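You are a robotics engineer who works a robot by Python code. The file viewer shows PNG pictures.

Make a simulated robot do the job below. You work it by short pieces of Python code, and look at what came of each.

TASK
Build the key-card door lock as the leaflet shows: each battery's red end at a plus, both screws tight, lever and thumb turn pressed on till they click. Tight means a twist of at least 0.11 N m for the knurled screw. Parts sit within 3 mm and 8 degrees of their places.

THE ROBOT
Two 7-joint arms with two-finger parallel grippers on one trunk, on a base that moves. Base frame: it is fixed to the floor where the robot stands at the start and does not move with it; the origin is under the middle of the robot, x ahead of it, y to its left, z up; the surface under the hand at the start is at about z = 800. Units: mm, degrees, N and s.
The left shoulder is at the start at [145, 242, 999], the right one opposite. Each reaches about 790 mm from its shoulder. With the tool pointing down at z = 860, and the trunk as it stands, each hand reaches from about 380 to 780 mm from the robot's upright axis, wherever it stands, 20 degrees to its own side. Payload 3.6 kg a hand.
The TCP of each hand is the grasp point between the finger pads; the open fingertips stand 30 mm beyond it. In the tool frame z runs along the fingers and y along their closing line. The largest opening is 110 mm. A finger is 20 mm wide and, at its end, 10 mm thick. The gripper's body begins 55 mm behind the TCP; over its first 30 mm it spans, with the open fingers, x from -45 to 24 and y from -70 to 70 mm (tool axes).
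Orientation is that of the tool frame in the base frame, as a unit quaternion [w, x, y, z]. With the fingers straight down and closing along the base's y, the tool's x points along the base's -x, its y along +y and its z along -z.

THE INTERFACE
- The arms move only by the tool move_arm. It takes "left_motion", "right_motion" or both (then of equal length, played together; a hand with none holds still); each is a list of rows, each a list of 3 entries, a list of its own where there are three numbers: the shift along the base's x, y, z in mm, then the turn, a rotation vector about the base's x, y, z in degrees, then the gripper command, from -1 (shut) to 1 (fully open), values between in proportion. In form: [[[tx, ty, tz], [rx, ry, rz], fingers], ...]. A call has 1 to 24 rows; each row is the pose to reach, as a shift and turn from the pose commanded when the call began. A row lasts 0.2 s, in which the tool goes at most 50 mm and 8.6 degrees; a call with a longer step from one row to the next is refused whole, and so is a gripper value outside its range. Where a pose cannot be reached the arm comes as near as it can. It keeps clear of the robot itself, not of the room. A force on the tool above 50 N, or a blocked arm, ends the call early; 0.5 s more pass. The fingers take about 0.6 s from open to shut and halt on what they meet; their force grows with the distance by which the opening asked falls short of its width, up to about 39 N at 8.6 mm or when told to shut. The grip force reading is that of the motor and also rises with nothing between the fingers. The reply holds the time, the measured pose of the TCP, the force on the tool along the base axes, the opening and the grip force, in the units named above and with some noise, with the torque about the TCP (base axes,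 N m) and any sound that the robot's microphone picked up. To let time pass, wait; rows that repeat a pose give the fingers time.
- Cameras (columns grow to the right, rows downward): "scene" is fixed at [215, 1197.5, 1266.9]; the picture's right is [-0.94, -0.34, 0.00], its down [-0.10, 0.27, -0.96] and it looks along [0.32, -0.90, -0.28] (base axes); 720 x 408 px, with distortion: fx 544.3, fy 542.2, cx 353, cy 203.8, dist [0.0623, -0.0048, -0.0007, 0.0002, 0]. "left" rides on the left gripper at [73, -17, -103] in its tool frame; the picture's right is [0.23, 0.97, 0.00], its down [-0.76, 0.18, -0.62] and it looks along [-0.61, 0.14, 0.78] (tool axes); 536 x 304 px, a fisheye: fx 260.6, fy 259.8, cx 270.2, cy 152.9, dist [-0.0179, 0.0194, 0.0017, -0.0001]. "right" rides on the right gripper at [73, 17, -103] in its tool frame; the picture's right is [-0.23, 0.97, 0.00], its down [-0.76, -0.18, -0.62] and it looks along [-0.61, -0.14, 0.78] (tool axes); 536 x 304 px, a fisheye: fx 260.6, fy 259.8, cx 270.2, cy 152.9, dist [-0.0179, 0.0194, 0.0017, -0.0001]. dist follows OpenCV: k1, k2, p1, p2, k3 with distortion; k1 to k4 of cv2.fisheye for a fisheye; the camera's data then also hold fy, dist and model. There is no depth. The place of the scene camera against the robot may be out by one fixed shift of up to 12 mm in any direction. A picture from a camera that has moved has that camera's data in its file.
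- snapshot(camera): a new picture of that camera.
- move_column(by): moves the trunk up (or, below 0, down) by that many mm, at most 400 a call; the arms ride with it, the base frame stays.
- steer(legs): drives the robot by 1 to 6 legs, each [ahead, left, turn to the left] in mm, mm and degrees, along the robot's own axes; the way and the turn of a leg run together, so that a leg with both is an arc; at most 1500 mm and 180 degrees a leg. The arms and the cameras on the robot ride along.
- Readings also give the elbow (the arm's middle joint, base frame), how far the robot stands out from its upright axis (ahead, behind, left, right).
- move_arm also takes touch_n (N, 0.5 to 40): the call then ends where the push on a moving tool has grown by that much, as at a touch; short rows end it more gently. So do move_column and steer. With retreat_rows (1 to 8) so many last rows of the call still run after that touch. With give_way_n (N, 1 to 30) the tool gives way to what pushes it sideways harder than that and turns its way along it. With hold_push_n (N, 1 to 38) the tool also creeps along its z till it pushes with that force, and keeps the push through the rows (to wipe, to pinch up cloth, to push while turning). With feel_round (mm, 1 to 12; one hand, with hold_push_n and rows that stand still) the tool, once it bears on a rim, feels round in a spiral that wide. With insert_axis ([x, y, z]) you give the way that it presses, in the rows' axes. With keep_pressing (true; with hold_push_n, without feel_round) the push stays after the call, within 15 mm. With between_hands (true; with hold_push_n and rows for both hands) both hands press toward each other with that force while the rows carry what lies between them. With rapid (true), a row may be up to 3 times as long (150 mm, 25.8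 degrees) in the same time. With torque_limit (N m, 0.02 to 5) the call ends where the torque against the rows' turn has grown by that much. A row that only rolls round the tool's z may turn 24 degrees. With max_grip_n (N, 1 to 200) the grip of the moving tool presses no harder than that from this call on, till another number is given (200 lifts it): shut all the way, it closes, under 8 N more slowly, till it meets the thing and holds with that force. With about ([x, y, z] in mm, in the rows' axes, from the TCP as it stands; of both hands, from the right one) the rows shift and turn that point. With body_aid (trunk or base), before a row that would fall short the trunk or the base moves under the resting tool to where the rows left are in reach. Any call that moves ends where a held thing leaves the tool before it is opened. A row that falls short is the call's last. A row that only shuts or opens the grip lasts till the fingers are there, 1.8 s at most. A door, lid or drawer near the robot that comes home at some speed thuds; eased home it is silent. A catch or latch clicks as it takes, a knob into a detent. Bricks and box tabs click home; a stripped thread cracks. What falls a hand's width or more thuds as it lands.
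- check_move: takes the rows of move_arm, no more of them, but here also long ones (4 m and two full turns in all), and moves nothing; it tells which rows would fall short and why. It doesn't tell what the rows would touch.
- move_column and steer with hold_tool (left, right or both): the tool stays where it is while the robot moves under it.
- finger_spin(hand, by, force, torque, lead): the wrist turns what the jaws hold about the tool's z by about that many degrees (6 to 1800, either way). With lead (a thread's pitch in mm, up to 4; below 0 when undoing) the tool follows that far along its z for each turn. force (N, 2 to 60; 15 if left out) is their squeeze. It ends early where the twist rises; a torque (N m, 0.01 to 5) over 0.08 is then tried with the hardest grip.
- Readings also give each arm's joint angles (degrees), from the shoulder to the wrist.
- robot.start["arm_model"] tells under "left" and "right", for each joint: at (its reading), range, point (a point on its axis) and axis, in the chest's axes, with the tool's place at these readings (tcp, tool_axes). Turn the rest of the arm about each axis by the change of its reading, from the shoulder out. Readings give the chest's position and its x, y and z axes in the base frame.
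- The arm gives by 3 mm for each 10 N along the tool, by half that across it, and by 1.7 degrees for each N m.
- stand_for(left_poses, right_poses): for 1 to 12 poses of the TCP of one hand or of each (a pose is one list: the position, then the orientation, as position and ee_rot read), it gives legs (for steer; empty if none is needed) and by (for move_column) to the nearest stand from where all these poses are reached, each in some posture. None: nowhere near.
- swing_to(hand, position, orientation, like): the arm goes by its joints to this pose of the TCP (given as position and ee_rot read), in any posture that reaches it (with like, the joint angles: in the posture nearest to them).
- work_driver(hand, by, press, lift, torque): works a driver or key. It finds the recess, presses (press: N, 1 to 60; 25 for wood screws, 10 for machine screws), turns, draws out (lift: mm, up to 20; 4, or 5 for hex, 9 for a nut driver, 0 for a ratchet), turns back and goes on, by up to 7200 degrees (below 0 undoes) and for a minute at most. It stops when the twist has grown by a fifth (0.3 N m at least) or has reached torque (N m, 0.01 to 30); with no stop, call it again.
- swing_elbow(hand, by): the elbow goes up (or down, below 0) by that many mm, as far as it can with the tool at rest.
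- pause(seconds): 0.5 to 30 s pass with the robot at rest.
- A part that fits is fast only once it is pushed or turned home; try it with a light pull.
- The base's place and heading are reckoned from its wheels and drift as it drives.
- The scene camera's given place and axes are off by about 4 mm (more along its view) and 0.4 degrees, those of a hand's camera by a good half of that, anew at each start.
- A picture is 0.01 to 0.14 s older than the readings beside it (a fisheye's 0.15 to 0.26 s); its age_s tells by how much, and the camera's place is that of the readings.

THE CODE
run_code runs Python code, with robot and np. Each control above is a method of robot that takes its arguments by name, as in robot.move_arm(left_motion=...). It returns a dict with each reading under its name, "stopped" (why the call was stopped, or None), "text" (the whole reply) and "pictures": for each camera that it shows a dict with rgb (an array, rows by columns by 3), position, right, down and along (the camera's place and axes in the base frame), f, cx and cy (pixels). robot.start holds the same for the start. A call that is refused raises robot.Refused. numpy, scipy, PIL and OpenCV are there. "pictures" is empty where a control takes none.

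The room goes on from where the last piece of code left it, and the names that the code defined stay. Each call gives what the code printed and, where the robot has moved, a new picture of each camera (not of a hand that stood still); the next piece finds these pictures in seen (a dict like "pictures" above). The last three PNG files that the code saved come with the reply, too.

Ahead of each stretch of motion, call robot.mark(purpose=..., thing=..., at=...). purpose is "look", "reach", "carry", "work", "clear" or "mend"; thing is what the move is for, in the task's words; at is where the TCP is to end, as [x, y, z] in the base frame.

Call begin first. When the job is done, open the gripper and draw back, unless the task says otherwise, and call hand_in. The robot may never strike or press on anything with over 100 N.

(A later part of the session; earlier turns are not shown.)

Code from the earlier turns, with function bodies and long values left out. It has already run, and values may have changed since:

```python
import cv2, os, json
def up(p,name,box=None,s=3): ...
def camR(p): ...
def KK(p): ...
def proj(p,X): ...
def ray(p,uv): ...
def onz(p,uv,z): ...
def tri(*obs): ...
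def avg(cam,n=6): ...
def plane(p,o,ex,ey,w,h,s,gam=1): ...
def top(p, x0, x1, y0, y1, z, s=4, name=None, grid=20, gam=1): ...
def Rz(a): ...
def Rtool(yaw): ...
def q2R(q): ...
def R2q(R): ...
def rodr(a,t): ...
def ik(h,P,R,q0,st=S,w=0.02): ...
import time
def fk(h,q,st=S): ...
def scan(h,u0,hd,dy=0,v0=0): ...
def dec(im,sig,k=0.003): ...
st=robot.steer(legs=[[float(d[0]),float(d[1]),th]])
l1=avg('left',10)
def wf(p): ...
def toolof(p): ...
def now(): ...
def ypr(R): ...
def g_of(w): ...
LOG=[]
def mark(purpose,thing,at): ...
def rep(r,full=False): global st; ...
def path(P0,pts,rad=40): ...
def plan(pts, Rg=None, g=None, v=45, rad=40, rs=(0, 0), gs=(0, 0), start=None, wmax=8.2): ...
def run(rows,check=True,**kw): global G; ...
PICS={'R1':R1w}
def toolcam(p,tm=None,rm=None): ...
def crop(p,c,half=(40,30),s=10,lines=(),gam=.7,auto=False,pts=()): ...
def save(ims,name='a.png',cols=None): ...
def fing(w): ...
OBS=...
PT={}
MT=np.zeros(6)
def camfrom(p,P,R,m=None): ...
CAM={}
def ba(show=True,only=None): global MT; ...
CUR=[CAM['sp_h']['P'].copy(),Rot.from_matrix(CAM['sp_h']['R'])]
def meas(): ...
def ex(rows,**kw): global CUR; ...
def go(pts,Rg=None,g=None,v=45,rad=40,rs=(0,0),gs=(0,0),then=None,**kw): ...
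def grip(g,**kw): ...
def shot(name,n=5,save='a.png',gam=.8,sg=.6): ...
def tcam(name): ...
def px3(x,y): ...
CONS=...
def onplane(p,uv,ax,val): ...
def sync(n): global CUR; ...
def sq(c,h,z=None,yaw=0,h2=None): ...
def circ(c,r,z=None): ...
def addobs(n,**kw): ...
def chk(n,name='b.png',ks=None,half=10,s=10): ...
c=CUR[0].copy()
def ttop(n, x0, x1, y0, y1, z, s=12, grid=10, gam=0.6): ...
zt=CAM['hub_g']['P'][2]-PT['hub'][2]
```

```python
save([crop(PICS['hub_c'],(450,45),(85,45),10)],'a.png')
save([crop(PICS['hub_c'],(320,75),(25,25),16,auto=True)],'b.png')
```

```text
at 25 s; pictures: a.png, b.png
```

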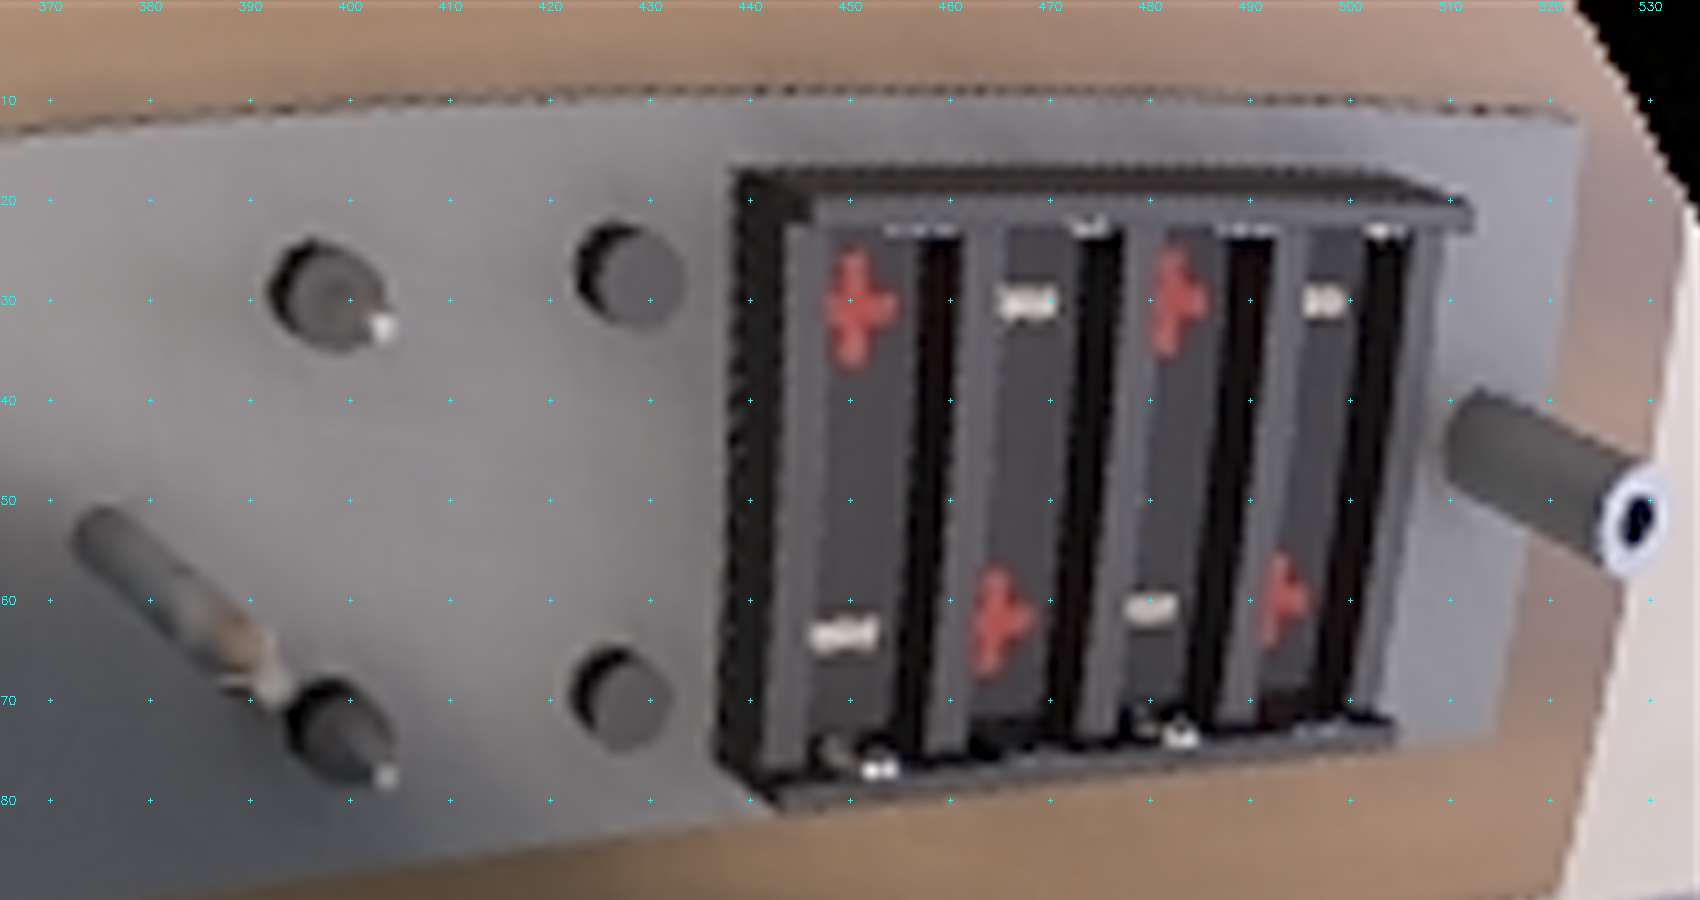

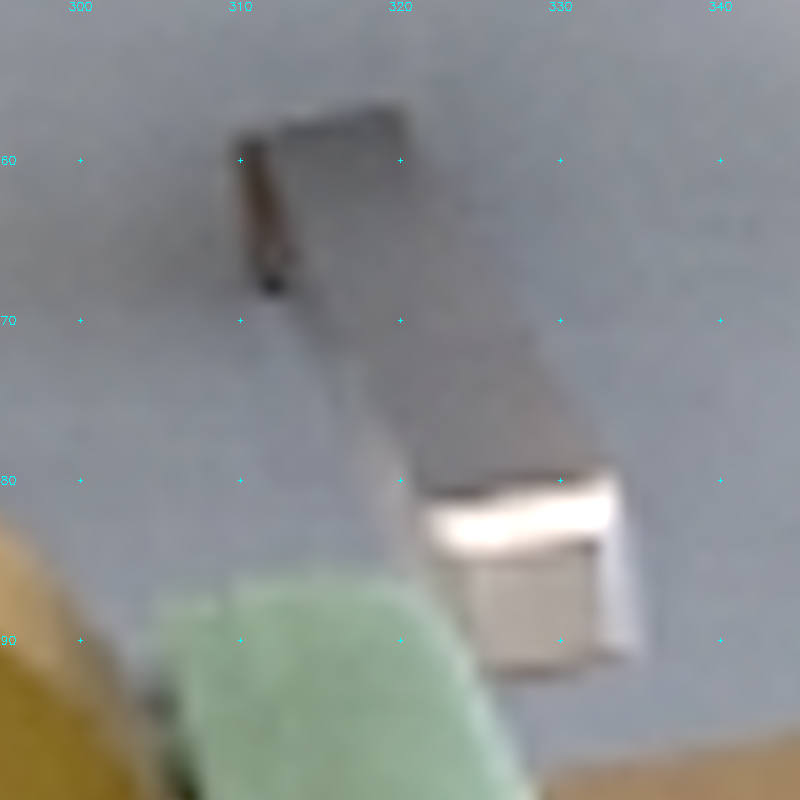

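```python
for k in ['p1','p2','p3','p4','m1','m2','m3','m4']: OBS['R1'].pop(k)
OBS['hub_c']=dict(p1=(450.2,30.6),p2=(464,62),p3=(481.8,30),p4=(492.5,59.9),postB=(528.6,52.1),pinF=(403.3,32.6),pinN=(403.7,77.6),shaft=(392.6,68.8),plFB=(523.4,12.0),plNB=(514.3,73.6),sp2=(328.5,88.4),hole=(315.9,62.6),sF=(428.9,28.0),sN=(427.9,70.5))
addobs('hub_c',plFA=(674,124),pcb_c3=(76,21),pcb_c2=(145,127),pcb_c1=(98,190),scr1=(181,337),scr2=(240,309))
OBS['R0'].update(sN=(212.1,27.0),sF=(208.0,55.8))
CONS[3]=lambda D:(np.array([D[k][2] for k in ['p2','p3','p4']])-D['p1'][2])/.1
ba()
chk('hub_c')
```

```text
mount [-0.99 -0.54 -0.3  -0.13  0.03 -0.12] [-0.2   0.02]
R1 [ 419.04  355.37 1063.  ] [ 0.02  0.06 -0.06] d [-0.36 -0.43 -0.   -0.    0.01 -0.03] rms 0.31 []
sp_h [465.66 441.55 935.24] [-89.9   -0.06  -0.17] d [ 0.16  0.05 -0.26 -0.    0.03 -0.02] rms 0.28 [('sp_top', array([ 0.8, -0. ])), ('cvT', array([-0.1, -0.9]))]
sp_g [467.01 443.49 882.09] [-89.88  -0.12   0.1 ] d [ 0.33  0.25  0.5   0.   -0.05  0.02] rms 0.22 []
R0 [ 424.67   87.24 1063.12] [24.05  0.08 -0.3 ] d [-0.72 -1.6   0.35 -0.28  0.06  0.03] rms 0.18 []
hole_h [437.34 117.69 933.94] [-89.84  -0.09   0.01] d [-0.41  0.12 -0.43  0.   -0.    0.01] rms 0.21 []
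sp_in [441.2  117.61 913.75] [-90.4    0.14  -0.04] d [-0.32 -0.04 -0.04 -0.    0.    0.01] rms 0.08 []
sp_in2 [439.79 116.27 895.14] [-89.88  -0.47   0.26] d [-0.03  0.25 -0.03  0.    0.    0.  ] rms 0.03 []
sp_free [440.27 115.74 909.93] [-89.88   0.44  -0.33] d [ 0.11  0.05 -0.2   0.02 -0.01  0.05] rms 0.15 []
hub_h [515.81 359.11 883.32] [-179.91    0.08   -0.28] d [-1.06  0.12 -1.14 -0.03 -0.   -0.06] rms 0.27 []
hub_g [519.48 356.63 838.6 ] [-179.95   -0.07   -0.17] d [ 0.83 -0.73  0.5  -0.05 -0.    0.01] rms 0.28 []
hub_c [442.56 154.89 942.2 ] [-179.79   -0.09    0.01] d [0.87 0.46 1.44 0.09 0.02 0.02] rms 0.31 [('scr1', array([-1.1,  0.3])), ('scr2', array([-0.8,  0.8]))]
sp_top [466.55 442.93 878.1 ]; pcb_hn [545.83 430.61 806.76]; pcb_hf [584.69 439.43 806.71]; pcb_c1 [535.95 436.6  806.74]; pcb_c2 [546.23 393.26 806.73]; pcb_c3 [600.8  405.79 806.77]; pcb_c4 [590.54 449.12 806.82]; scr1 [466.12 402.18 835.07]; scr2 [465.56 362.96 835.01]; cvB [665.28 316.36 834.95]; cvT [667.   483.94 835.7 ]; rd1 [641.46 346.01 836.13]; rd2 [642.11 424.96 836.86]; hub [518.71 358.3  817.06]; postA [440.07 172.16 863.8 ]; postB [ 441.24 -104.98  863.8 ]; hole [440.31 116.1  839.6 ]; plNA [404.24 183.58 839.62]; plFA [475.26 184.88 839.56]; plNB [ 405.82 -117.96  839.61]; plFB [ 477.14 -116.97  839.59]; shaft [440.51  64.39 876.16]; pinF [460.18  42.07 850.45]; pinN [420.57  43.29 852.78]; p1 [457.15 -12.4  841.74]; p2 [425.07 -32.49 841.74]; p3 [457.42 -52.62 841.74]; p4 [425.31 -73.29 841.74]; sN [421.31  13.37 845.13]; sF [460.91  12.14 843.  ]; sp2 [440.98 116.98 893.77]
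at 25 s; pictures: b.png
```

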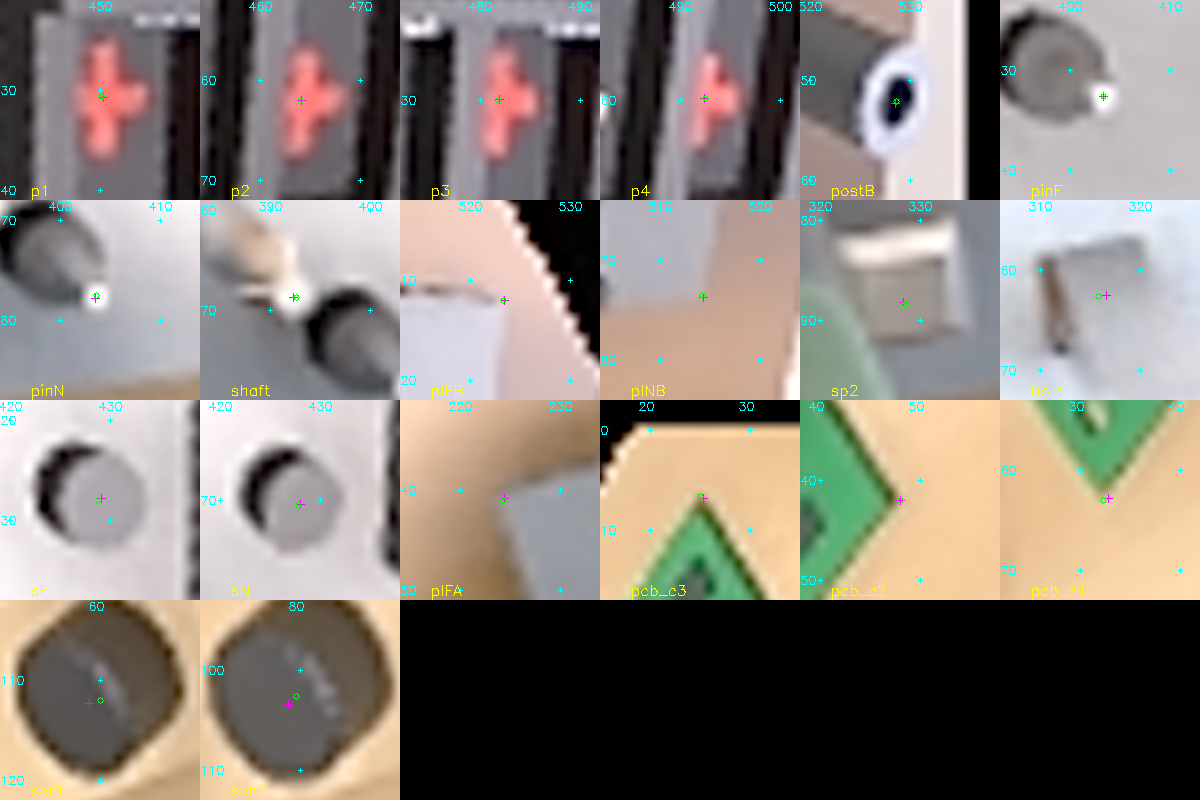

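```python
OBS['hub_c'].pop('scr1');OBS['hub_c'].pop('scr2')
CONS.append(lambda D:[(D['sp2'][2]-891.5)/.5,(D['pinF'][2]-D['pinN'][2])/.1,(D['sF'][2]-D['sN'][2])/.1])
def track(n,ks,ref,hw=4,srch=3,s=8,verbose=True):
    out={}
    for k in ks:
        r=ref
        X=onz(CAM[r],OBS[r][k],PT[k][2])
        a=top(CAM[r],X[0]-hw,X[0]+hw,X[1]-hw,X[1]+hw,X[2],s,grid=0,gam=.7).astype(np.float32)
        H=hw+srch
        b=top(CAM[n],X[0]-H,X[0]+H,X[1]-H,X[1]+H,X[2],s,grid=0,gam=.7).astype(np.float32)
        m=cv2.matchTemplate(b,a,cv2.TM_CCOEFF_NORMED); _,sc,_,(j,i)=cv2.minMaxLoc(m)
        d=np.array([srch-i/s,srch-j/s,0])
        if verbose: print(k,round(sc,2),d[:2],end='; ')
        if sc>.8 and np.abs(d).max()<srch-.1: out[k]=tuple(proj(CAM[n],X+d))
    print(); OBS.setdefault(n,{}).update(out)
sync('hub_c')
go([[440.9,116.3,937],[440.9,116.3,929]],-180,v=20,rad=8)
shot('hub_p');
track('hub_p',['p1','p2','p3','p4','postB','pinF','pinN','plFA','plFB','plNB','sF','sN'],'hub_c')
ba(only='hub_p'); chk('hub_p'); print(PT['sp2'],PT['hole'])
```

```text
t 25.9 P [441.41 114.57 928.3 ] ypr [179.6    0.02  -0.08] read [442.98 116.33 928.1 ] F [-0.86 -0.27 -0.3 ] M [-0.02  0.    0.  ] w 42.5 gf 38.9 stop None
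  q [134.8, 73.9, -92.8, 123.2, -119.9, 129.6, 4.7]
  > right joints allow a turn about the tool's z of: [190.0, -180.0]
  CUR [440.9 116.3 929. ] [-180.    0.   -0.] meas-CUR [ 1.3  -0.85 -0.8 ]
p1 0.94 [-1.12  1.75]; p2 0.93 [-0.75  2.  ]; p3 0.9 [-1.5  2. ]; p4 0.9 [-1.12  2.38]; postB 0.97 [-1.25  3.  ]; pinF 0.91 [-1.12  1.25]; pinN 0.79 [-0.5   0.75]; plFA 0.68 [-1.12 -0.62]; plFB 0.96 [-1.38  2.88]; plNB 0.99 [-0.88  3.  ]; sF 0.95 [-1.12  1.25]; sN 0.93 [-0.75  1.38]; 
mount [-1.08 -0.67 -0.45 -0.18  0.11 -0.13] [-0.19  0.08]
R1 [ 419.26  355.34 1063.11] [ 0.01  0.03 -0.07] d [-0.14 -0.46  0.11 -0.02 -0.01 -0.04] rms 0.3 []
sp_h [465.58 441.45 935.24] [-89.89  -0.04  -0.18] d [ 0.08 -0.05 -0.26 -0.01  0.05 -0.01] rms 0.27 [('sp_top', array([ 0.8, -0.1])), ('cvT', array([-0.1, -0.8]))]
sp_g [466.92 443.45 882.02] [-89.87  -0.11   0.1 ] d [ 0.25  0.22  0.43  0.   -0.04  0.03] rms 0.23 []
R0 [ 425.25   87.95 1062.61] [24.01  0.12 -0.45] d [-0.14 -0.9  -0.17 -0.43  0.1  -0.01] rms 0.23 []
hole_h [437.3  117.64 934.06] [-89.84  -0.08   0.01] d [-0.45  0.07 -0.3  -0.    0.    0.01] rms 0.21 []
sp_in [441.18 117.59 913.77] [-90.4    0.14  -0.04] d [-0.34 -0.06 -0.02 -0.    0.    0.01] rms 0.09 []
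sp_in2 [439.78 116.27 895.13] [-89.88  -0.47   0.26] d [-0.04  0.25 -0.04  0.    0.    0.  ] rms 0.04 []
sp_free [440.17 115.76 909.65] [-89.88   0.44  -0.33] d [ 0.01  0.07 -0.48  0.02 -0.01  0.05] rms 0.2 []
hub_h [515.72 359.22 883.36] [-179.93    0.1    -0.27] d [-1.15  0.23 -1.1  -0.02  0.02 -0.09] rms 0.22 []
hub_g [519.44 356.61 838.5 ] [-179.97   -0.07   -0.17] d [ 0.79 -0.75  0.4  -0.05 -0.01 -0.01] rms 0.28 []
hub_c [442.12 154.75 941.4 ] [-179.82   -0.14    0.  ] d [ 0.43  0.33  0.64  0.08 -0.03  0.  ] rms 0.2 []
hub_p [442.52 115.03 929.12] [179.66  -0.01  -0.14] d [ 0.97 -0.84  0.52 -0.06 -0.03  0.06] rms 0.13 []
plFB [ 477.01 -116.7   839.47]; pinF [460.46  42.73 851.93]; p1 [457.11 -12.17 841.6 ]; p2 [425.12 -32.2  841.59]; p3 [457.13 -52.42 841.61]; p4 [425.17 -73.05 841.6 ]; sN [421.03  13.12 844.06]; sF [460.96  12.78 844.04]
[440.67 116.65 892.64] [440.27 116.09 839.48]
at 26 s; pictures: scene, right, a.png, b.png
```

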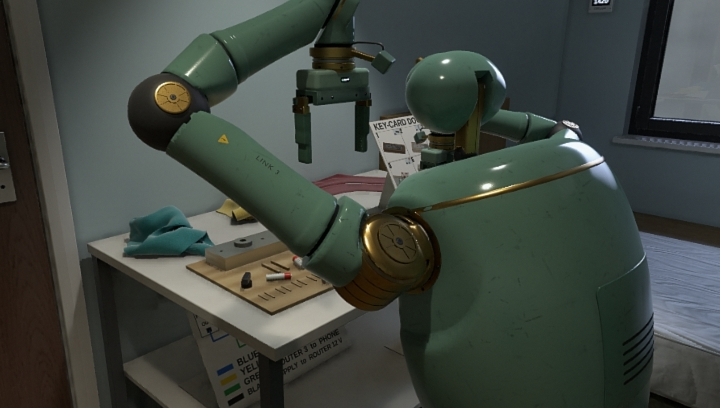

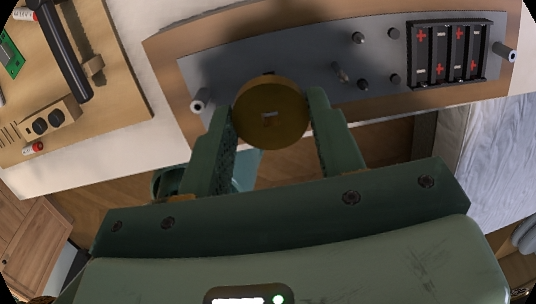

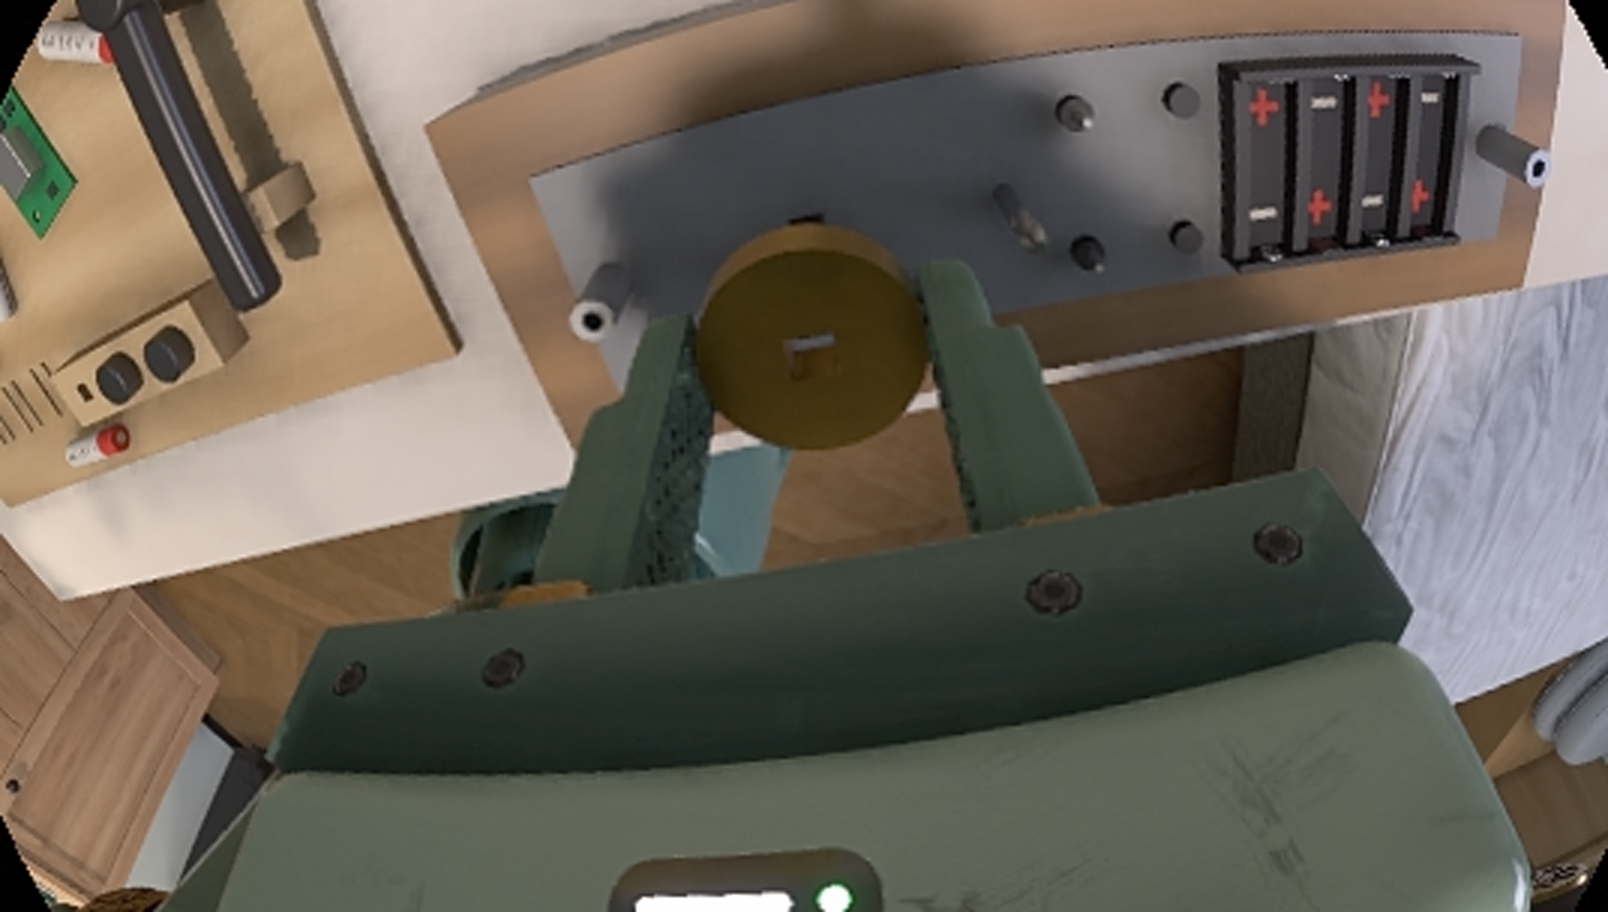

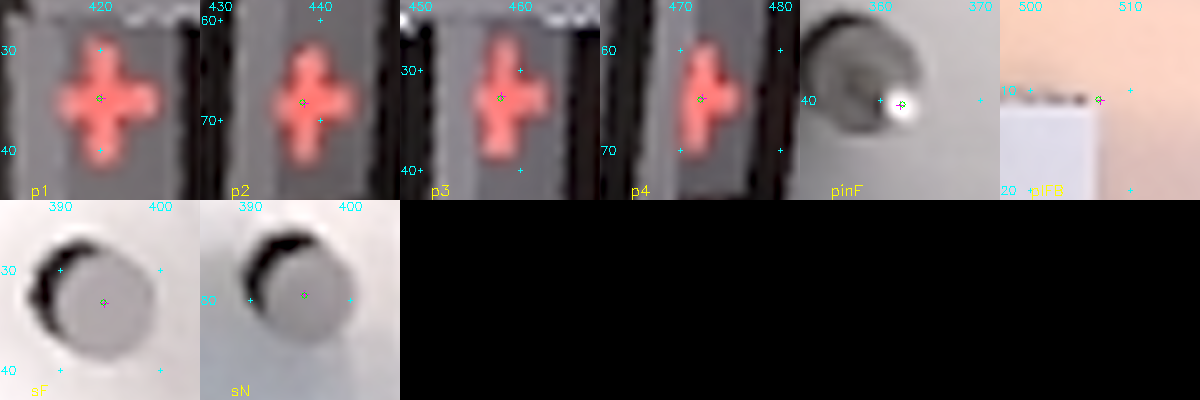

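```python
addobs('hub_p',postA=(593,321.5),postB=(1539,167),plFA=(529,180),pinN=(1100,267),shaft=(1035,238))
ba(show=False); sync('hub_p'); print(CUR[0],ypr(CUR[1]),PT['sp2'],PT['hole'],MT)
tgt=PT['sp2'][:2]+[.2,-.2]
assert np.linalg.norm(tgt-CUR[0][:2])<3
mark('carry','hub',[tgt[0],tgt[1],873])
go([[tgt[0],tgt[1],927.5],[tgt[0],tgt[1],915],[tgt[0]-.3,tgt[1]-.3,868]],-180,v=5,rad=1,rs=(0,58),touch_n=7)
shot('hub_in');
```

```text
[442.43 115.45 929.63] [179.65  -0.04  -0.07] [440.55 116.72 891.98] [440.19 116.15 838.92] [-1.25 -0.58  0.   -0.15  0.13 -0.11]
t 29.4 P [438.3  114.32 875.1 ] ypr [-179.79   -0.08    0.01] read [439.32 115.47 874.7 ] F [ 1.54  0.47 -0.6 ] M [ 0.03 -0.07  0.02] w 42.5 gf 38.7 stop stopped in row 15 (right hand): the force on the tool changed by as much as was asked; the commanded pose now lies on the row's line, as far along as the tool got
  q [126.5, 76.7, -93.7, 127.3, -120.9, 119.7, 10.2]
  > right joints allow a turn about the tool's z of: [160.0, -180.0]
  > stopped in row 15 (right hand): the force on the tool changed by as much as was asked; the commanded pose now lies on the row's line, as far along as the tool got
  CUR [438.81 114.89 874.9 ] [-179.78   -0.1     0.02] meas-CUR [0. 0. 0.]
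at 29 s; pictures: scene, right, a.png
```

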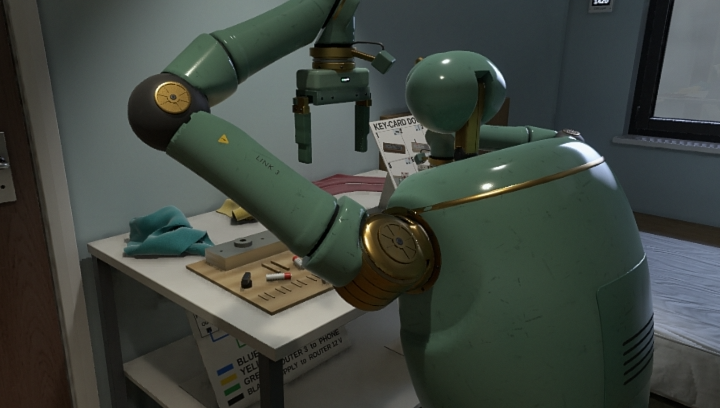

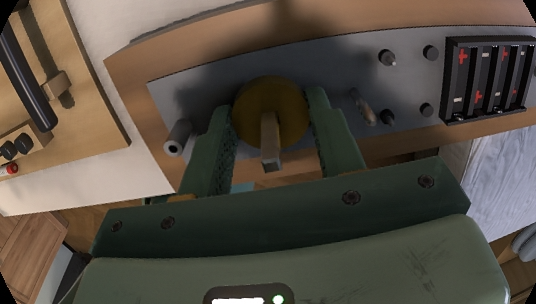

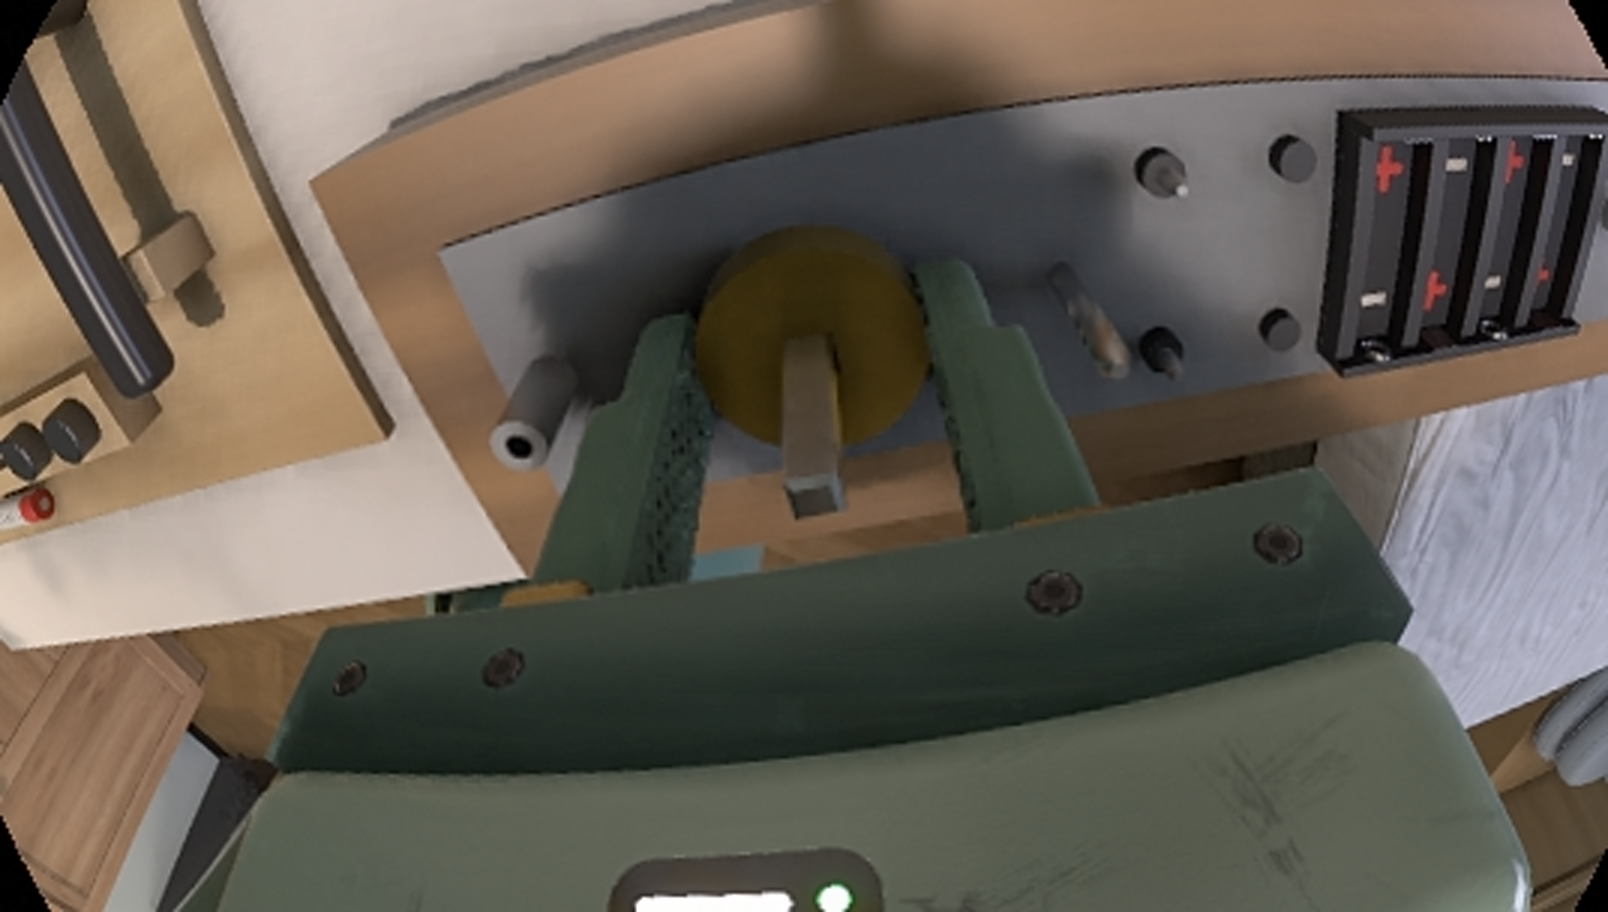

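```python
addobs('hub_in',postA=(518,446),plFA=(440,252),pinF=(1181,190),pinN=(1174,374),shaft=(1117,368),sF=(1296,162),sN=(1282,334),p1=(1385,169),p2=(1433,290))
addobs('hub_g',can4=(351,178),can3=(421,121),can2=(485,230),can1=(421,272))
addobs('hub_h',can4=(447,98),can3=(511,54),can2=(562,137),can1=(502,175))
OBS['sp_h'].update(can1=(369.3,63.8),can4=(391.5,56.2),can3=(395.8,73.5),can2=(374.8,81.7))
t=time.time(); ba(only='hub_in'); print(time.time()-t)
cs=np.array([PT['can%d'%i] for i in (1,2,3,4)]); print(cs,cs.mean(0),np.linalg.norm(cs-np.roll(cs,1,0),axis=1))
bc=np.mean([PT['pcb_c%d'%i] for i in (1,2,3,4)],0); d=PT['pcb_hf']-PT['pcb_hn']; ya=np.degrees(np.arctan2(d[1],d[0])); print(bc,ya,np.linalg.norm(d))
can=cs.mean(0)
sync('hub_in'); c=CUR[0].copy()
mark('clear','hub',c+[0,0,60]); grip(g_of(52))
mark('reach','circuit board',[can[0],can[1],838])
go([[c[0]+1,c[1]+1,950],[can[0],can[1],940],[can[0],can[1],868]],-90+ya,g_of(42),rad=[22,40],rs=(50,15),gs=(80,20))
shot('pcb_h');
```

```text
mount [-1.18 -0.54 -0.03 -0.14  0.12 -0.09] [-0.19  0.32]
R1 [ 419.21  355.42 1063.  ] [ 0.01  0.03 -0.04] d [-0.19 -0.38 -0.    0.02 -0.01 -0.04] rms 0.3 [('plNB', array([ 0.9, -0.3]))]
sp_h [465.61 441.52 935.27] [-89.88  -0.04  -0.18] d [ 0.11  0.02 -0.23 -0.01  0.05  0.  ] rms 0.25 [('sp_top', array([ 0.8, -0.1])), ('cvT', array([-0.1, -0.8]))]
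sp_g [466.91 443.58 882.08] [-89.87  -0.11   0.1 ] d [ 0.24  0.34  0.49  0.01 -0.04  0.03] rms 0.22 []
R0 [ 424.75   87.33 1062.36] [24.07  0.06 -0.22] d [-0.64 -1.51 -0.41 -0.2   0.04  0.05] rms 0.25 []
hole_h [437.17 117.77 933.99] [-89.84  -0.08   0.01] d [-0.57  0.2  -0.37  0.    0.    0.02] rms 0.21 []
sp_in [441.03 117.73 913.75] [-90.4    0.15  -0.03] d [-0.49  0.08 -0.04 -0.    0.    0.01] rms 0.1 []
sp_in2 [439.62 116.42 895.13] [-89.87  -0.47   0.26] d [-0.2   0.4  -0.04  0.    0.    0.01] rms 0.05 []
sp_free [439.96 115.89 909.36] [-89.87   0.44  -0.33] d [-0.19  0.2  -0.77  0.02 -0.01  0.06] rms 0.23 []
hub_h [515.69 359.12 883.46] [-179.95    0.11   -0.29] d [-1.19  0.13 -1.   -0.04  0.03 -0.11] rms 0.25 []
hub_g [519.42 356.48 838.63] [-179.99   -0.07   -0.2 ] d [ 0.77 -0.88  0.53 -0.07 -0.01 -0.03] rms 0.26 []
hub_c [441.9  154.79 941.26] [-179.83   -0.11   -0.02] d [ 0.21  0.37  0.51  0.06 -0.   -0.01] rms 0.24 []
hub_p [442.26 115.49 929.88] [179.64  -0.03  -0.09] d [ 0.71 -0.38  1.28 -0.01 -0.05  0.03] rms 0.49 [('shaft', array([0.7, 2.1]))]
hub_in [439.58 114.83 873.97] [-179.77   -0.09    0.06] d [ 0.77 -0.06 -0.93  0.05 -0.01  0.02] rms 0.26 []
postA [439.89 172.37 863.6 ]; plFA [474.78 184.57 839.09]; shaft [440.3   64.42 874.84]; pinF [460.02  43.02 851.56]; pinN [420.18  43.38 851.57]; p1 [456.66 -11.69 841.77]; p2 [424.86 -31.83 841.77]; sN [420.63  13.58 843.98]; sF [460.48  13.33 843.96]
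1.4291555881500244
[[555.65 423.78 816.04]
 [559.89 405.72 818.54]
 [582.51 410.53 816.87]
 [578.2  429.02 816.91]] [569.06 417.26 817.09] [23.17 18.72 23.18 18.98]
[568.37 421.21 806.04] 12.770724856049984 39.927613779641426
t 30.0 P [437.82 114.12 875.01] ypr [-179.8     0.      0.04] read [438.86 115.27 874.6 ] F [ 0.08 -1.17  0.1 ] M [ 0.03  0.03 -0.03] w 51.6 gf 0.0 stop None
  q [126.5, 76.7, -93.7, 127.3, -120.8, 119.7, 10.2]
  > right_mean force: [0.75, 0.14, -0.26]
  > right joints allow a turn about the tool's z of: [160.0, -180.0]
  CUR [439.58 114.83 873.97] [-179.77   -0.09    0.06] meas-CUR [-1.24 -0.14  0.83]
t 33.7 P [569.36 418.51 869.86] ypr [-77.46  -0.25  -0.12] read [569.97 418.95 869.6 ] F [-0.3   0.19 -0.9 ] M [-0.04 -0.02 -0.01] w 42.4 gf 0.0 stop None
  q [122.8, 14.6, -95.6, 85.2, -112.5, 107.3, -66.9]
  > right joints allow a turn about the tool's z of: [260.0, -100.0]
  CUR [569.06 417.26 868.  ] [-77.23   0.    -0.  ] meas-CUR [0.6  1.47 1.73]
at 34 s; pictures: scene, right, a.png
```

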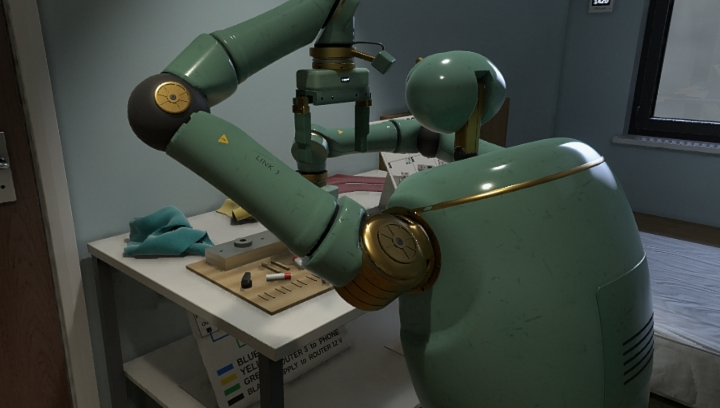

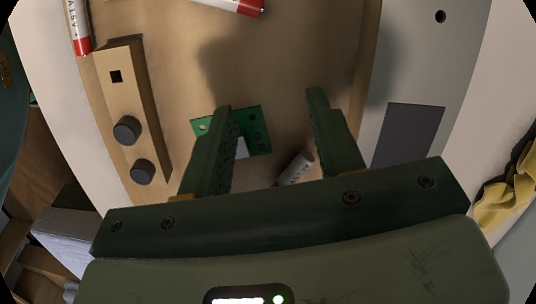

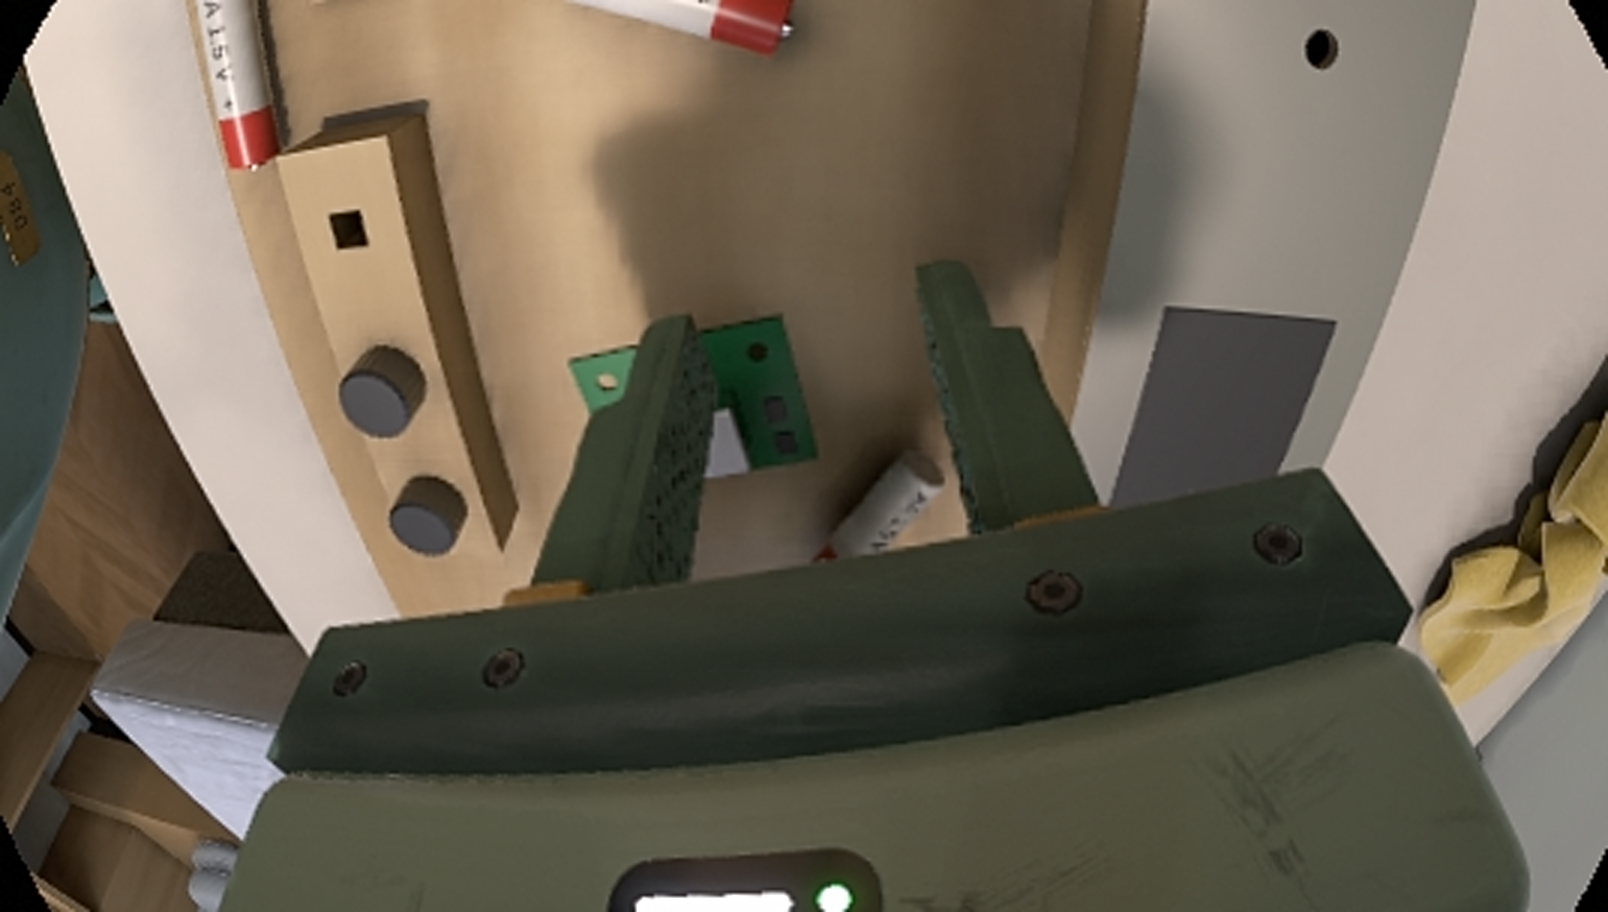

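```python
for k in ['cvT','rd2','scr1','scr2','pcb_hn','pcb_hf','pcb_c1','pcb_c4']: print(k,(proj(CAM['pcb_h'],PT[k])+.33)*3)
print(onz(CAM['pcb_h'],[px3(606,382),px3(757,351),px3(568,359),px3(781,315)],806.5))
print(PICS['pcb_h']['position'],CAM['pcb_h']['position'],CAM['pcb_h']['along'])
print(st['text'])
l2=avg('left',8); 
save([top(wf(l1),400,680,240,660,810,2),top(wf(l2),400,680,240,660,810,2)],'b.png')
```

```text
cvT [1319.74   43.8 ]
rd2 [1162.92  303.09]
scr1 [372.07 401.71]
scr2 [418.31 524.4 ]
pcb_hn [704.52 216.08]
pcb_hf [879.72 176.5 ]
pcb_c1 [658.95 193.61]
pcb_c4 [908.12 135.38]
[[516.72 387.07 806.5 ]
 [556.09 395.12 806.5 ]
 [507.72 394.37 806.5 ]
 [562.26 405.02 806.5 ]]
[569.65 493.68 972.7 ] [569.38 491.9  971.74] [-0.   -0.62 -0.78]
clock: 33.7
left_position: [526.6, 427.2, 1129.9]
left_ee_rot: [-0.001, 0.206, 0.979, -0.001]
left_contact_force: [-0.3, 0.1, -0.3]
left_moment: [0.02, 0.02, 0.03]
left_grip_width: 110.2
left_grasp_force: 0.0
left_joint angles: [154.7, 37.9, -67.5, 114.8, -91.8, 146.7, -142.3]
left_elbow: [644.9, 657.1, 1188.2]
right_position: [691.1, 150.9, 869.6]
right_ee_rot: [0.001, 0.773, 0.634, 0.0]
right_contact_force: [-0.2, 0.3, -0.9]
right_moment: [-0.04, 0.0, -0.01]
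right_grip_width: 42.4
right_grasp_force: 0.0
right_joint angles: [122.8, 14.6, -95.6, 85.2, -112.5, 107.3, -66.9]
right_elbow: [467.8, -34.4, 1060.9]
right joints allow a turn about the tool's z of: [260.0, -100.0]
trunk travel left (down, up): [-119.0, 644.0]
robot x, y, heading: [177.1, 413.7, -23.8]
stands out: [636.0, 277.0, 483.0, 356.0]
chest position: [295.5, 361.7, 1005.6]
chest axes: [[0.8548, -0.3798, -0.3535], [0.406, 0.9139, -0.0001], [0.3231, -0.1434, 0.9354]]
at 34 s; pictures: b.png
```

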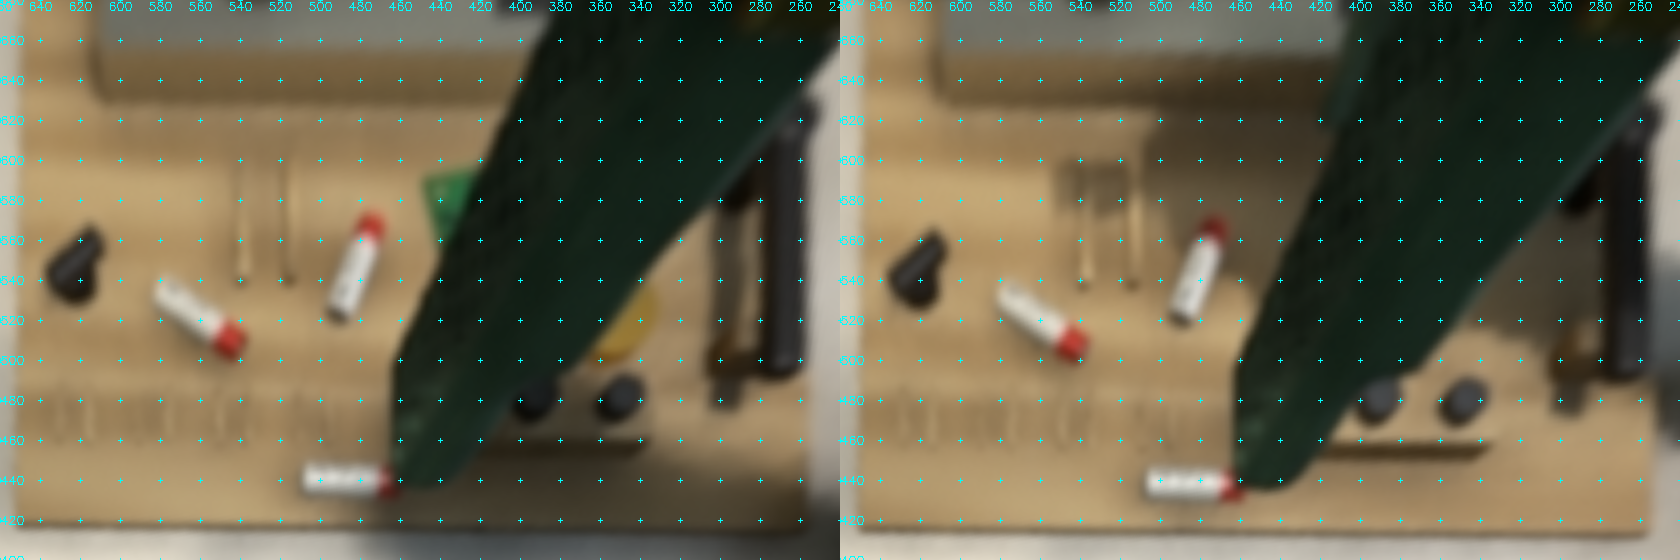

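```python
OBS['hub_p'].pop('shaft')
print('earlier view',onz(CAM['hub_p'],[px3(76,181),px3(41,238)],806.5))
addobs('pcb_h',cvT=(1321,49),rd2=(1166,307),scr1=(375,405),scr2=(421,528))
ba(show=False); sync('pcb_h'); print(CUR[0])
H=onz(CAM['pcb_h'],[px3(606,382),px3(757,351),px3(568,359),px3(781,315)],806.3); d=H[1]-H[0]+H[3]-H[2]; ya=np.degrees(np.arctan2(d[1],d[0]))
can=H[:2].mean(0)+Rz(ya).apply([0,-18.05,0]); print(H,ya,can)
mark('reach','circuit board',[can[0],can[1],839])
go([[can[0],can[1],865],[can[0],can[1],853]],-90+ya,g_of(36),v=20,rad=10)
shot('pcb_h2');
top(CAM['pcb_h2'],500,580,335,415,806.3,10,'b.png',grid=10,gam=.6);
```

```text
earlier view [[546.47 391.49 806.5 ]
 [536.63 434.42 806.5 ]]
[568.94 418.63 868.72]
[[516.25 387.73 806.3 ]
 [555.64 395.75 806.3 ]
 [507.25 395.04 806.3 ]
 [561.83 405.65 806.3 ]] 11.212790237072051 [539.45 374.03 806.3 ]
t 35.4 P [537.82 375.3  851.55] ypr [-78.39   0.03  -0.04] read [539.94 375.04 850.9 ] F [-0.56 -0.47  0.  ] M [0.01 0.01 0.  ] w 36.5 gf 0.1 stop None
  q [121.4, 24.5, -95.8, 99.2, -113.9, 105.5, -60.8]
  > right joints allow a turn about the tool's z of: [260.0, -110.0]
  CUR [539.45 374.03 853.  ] [-78.79   0.    -0.  ] meas-CUR [-0.58  1.13 -1.78]
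at 35 s; pictures: scene, right, a.png, b.png
```

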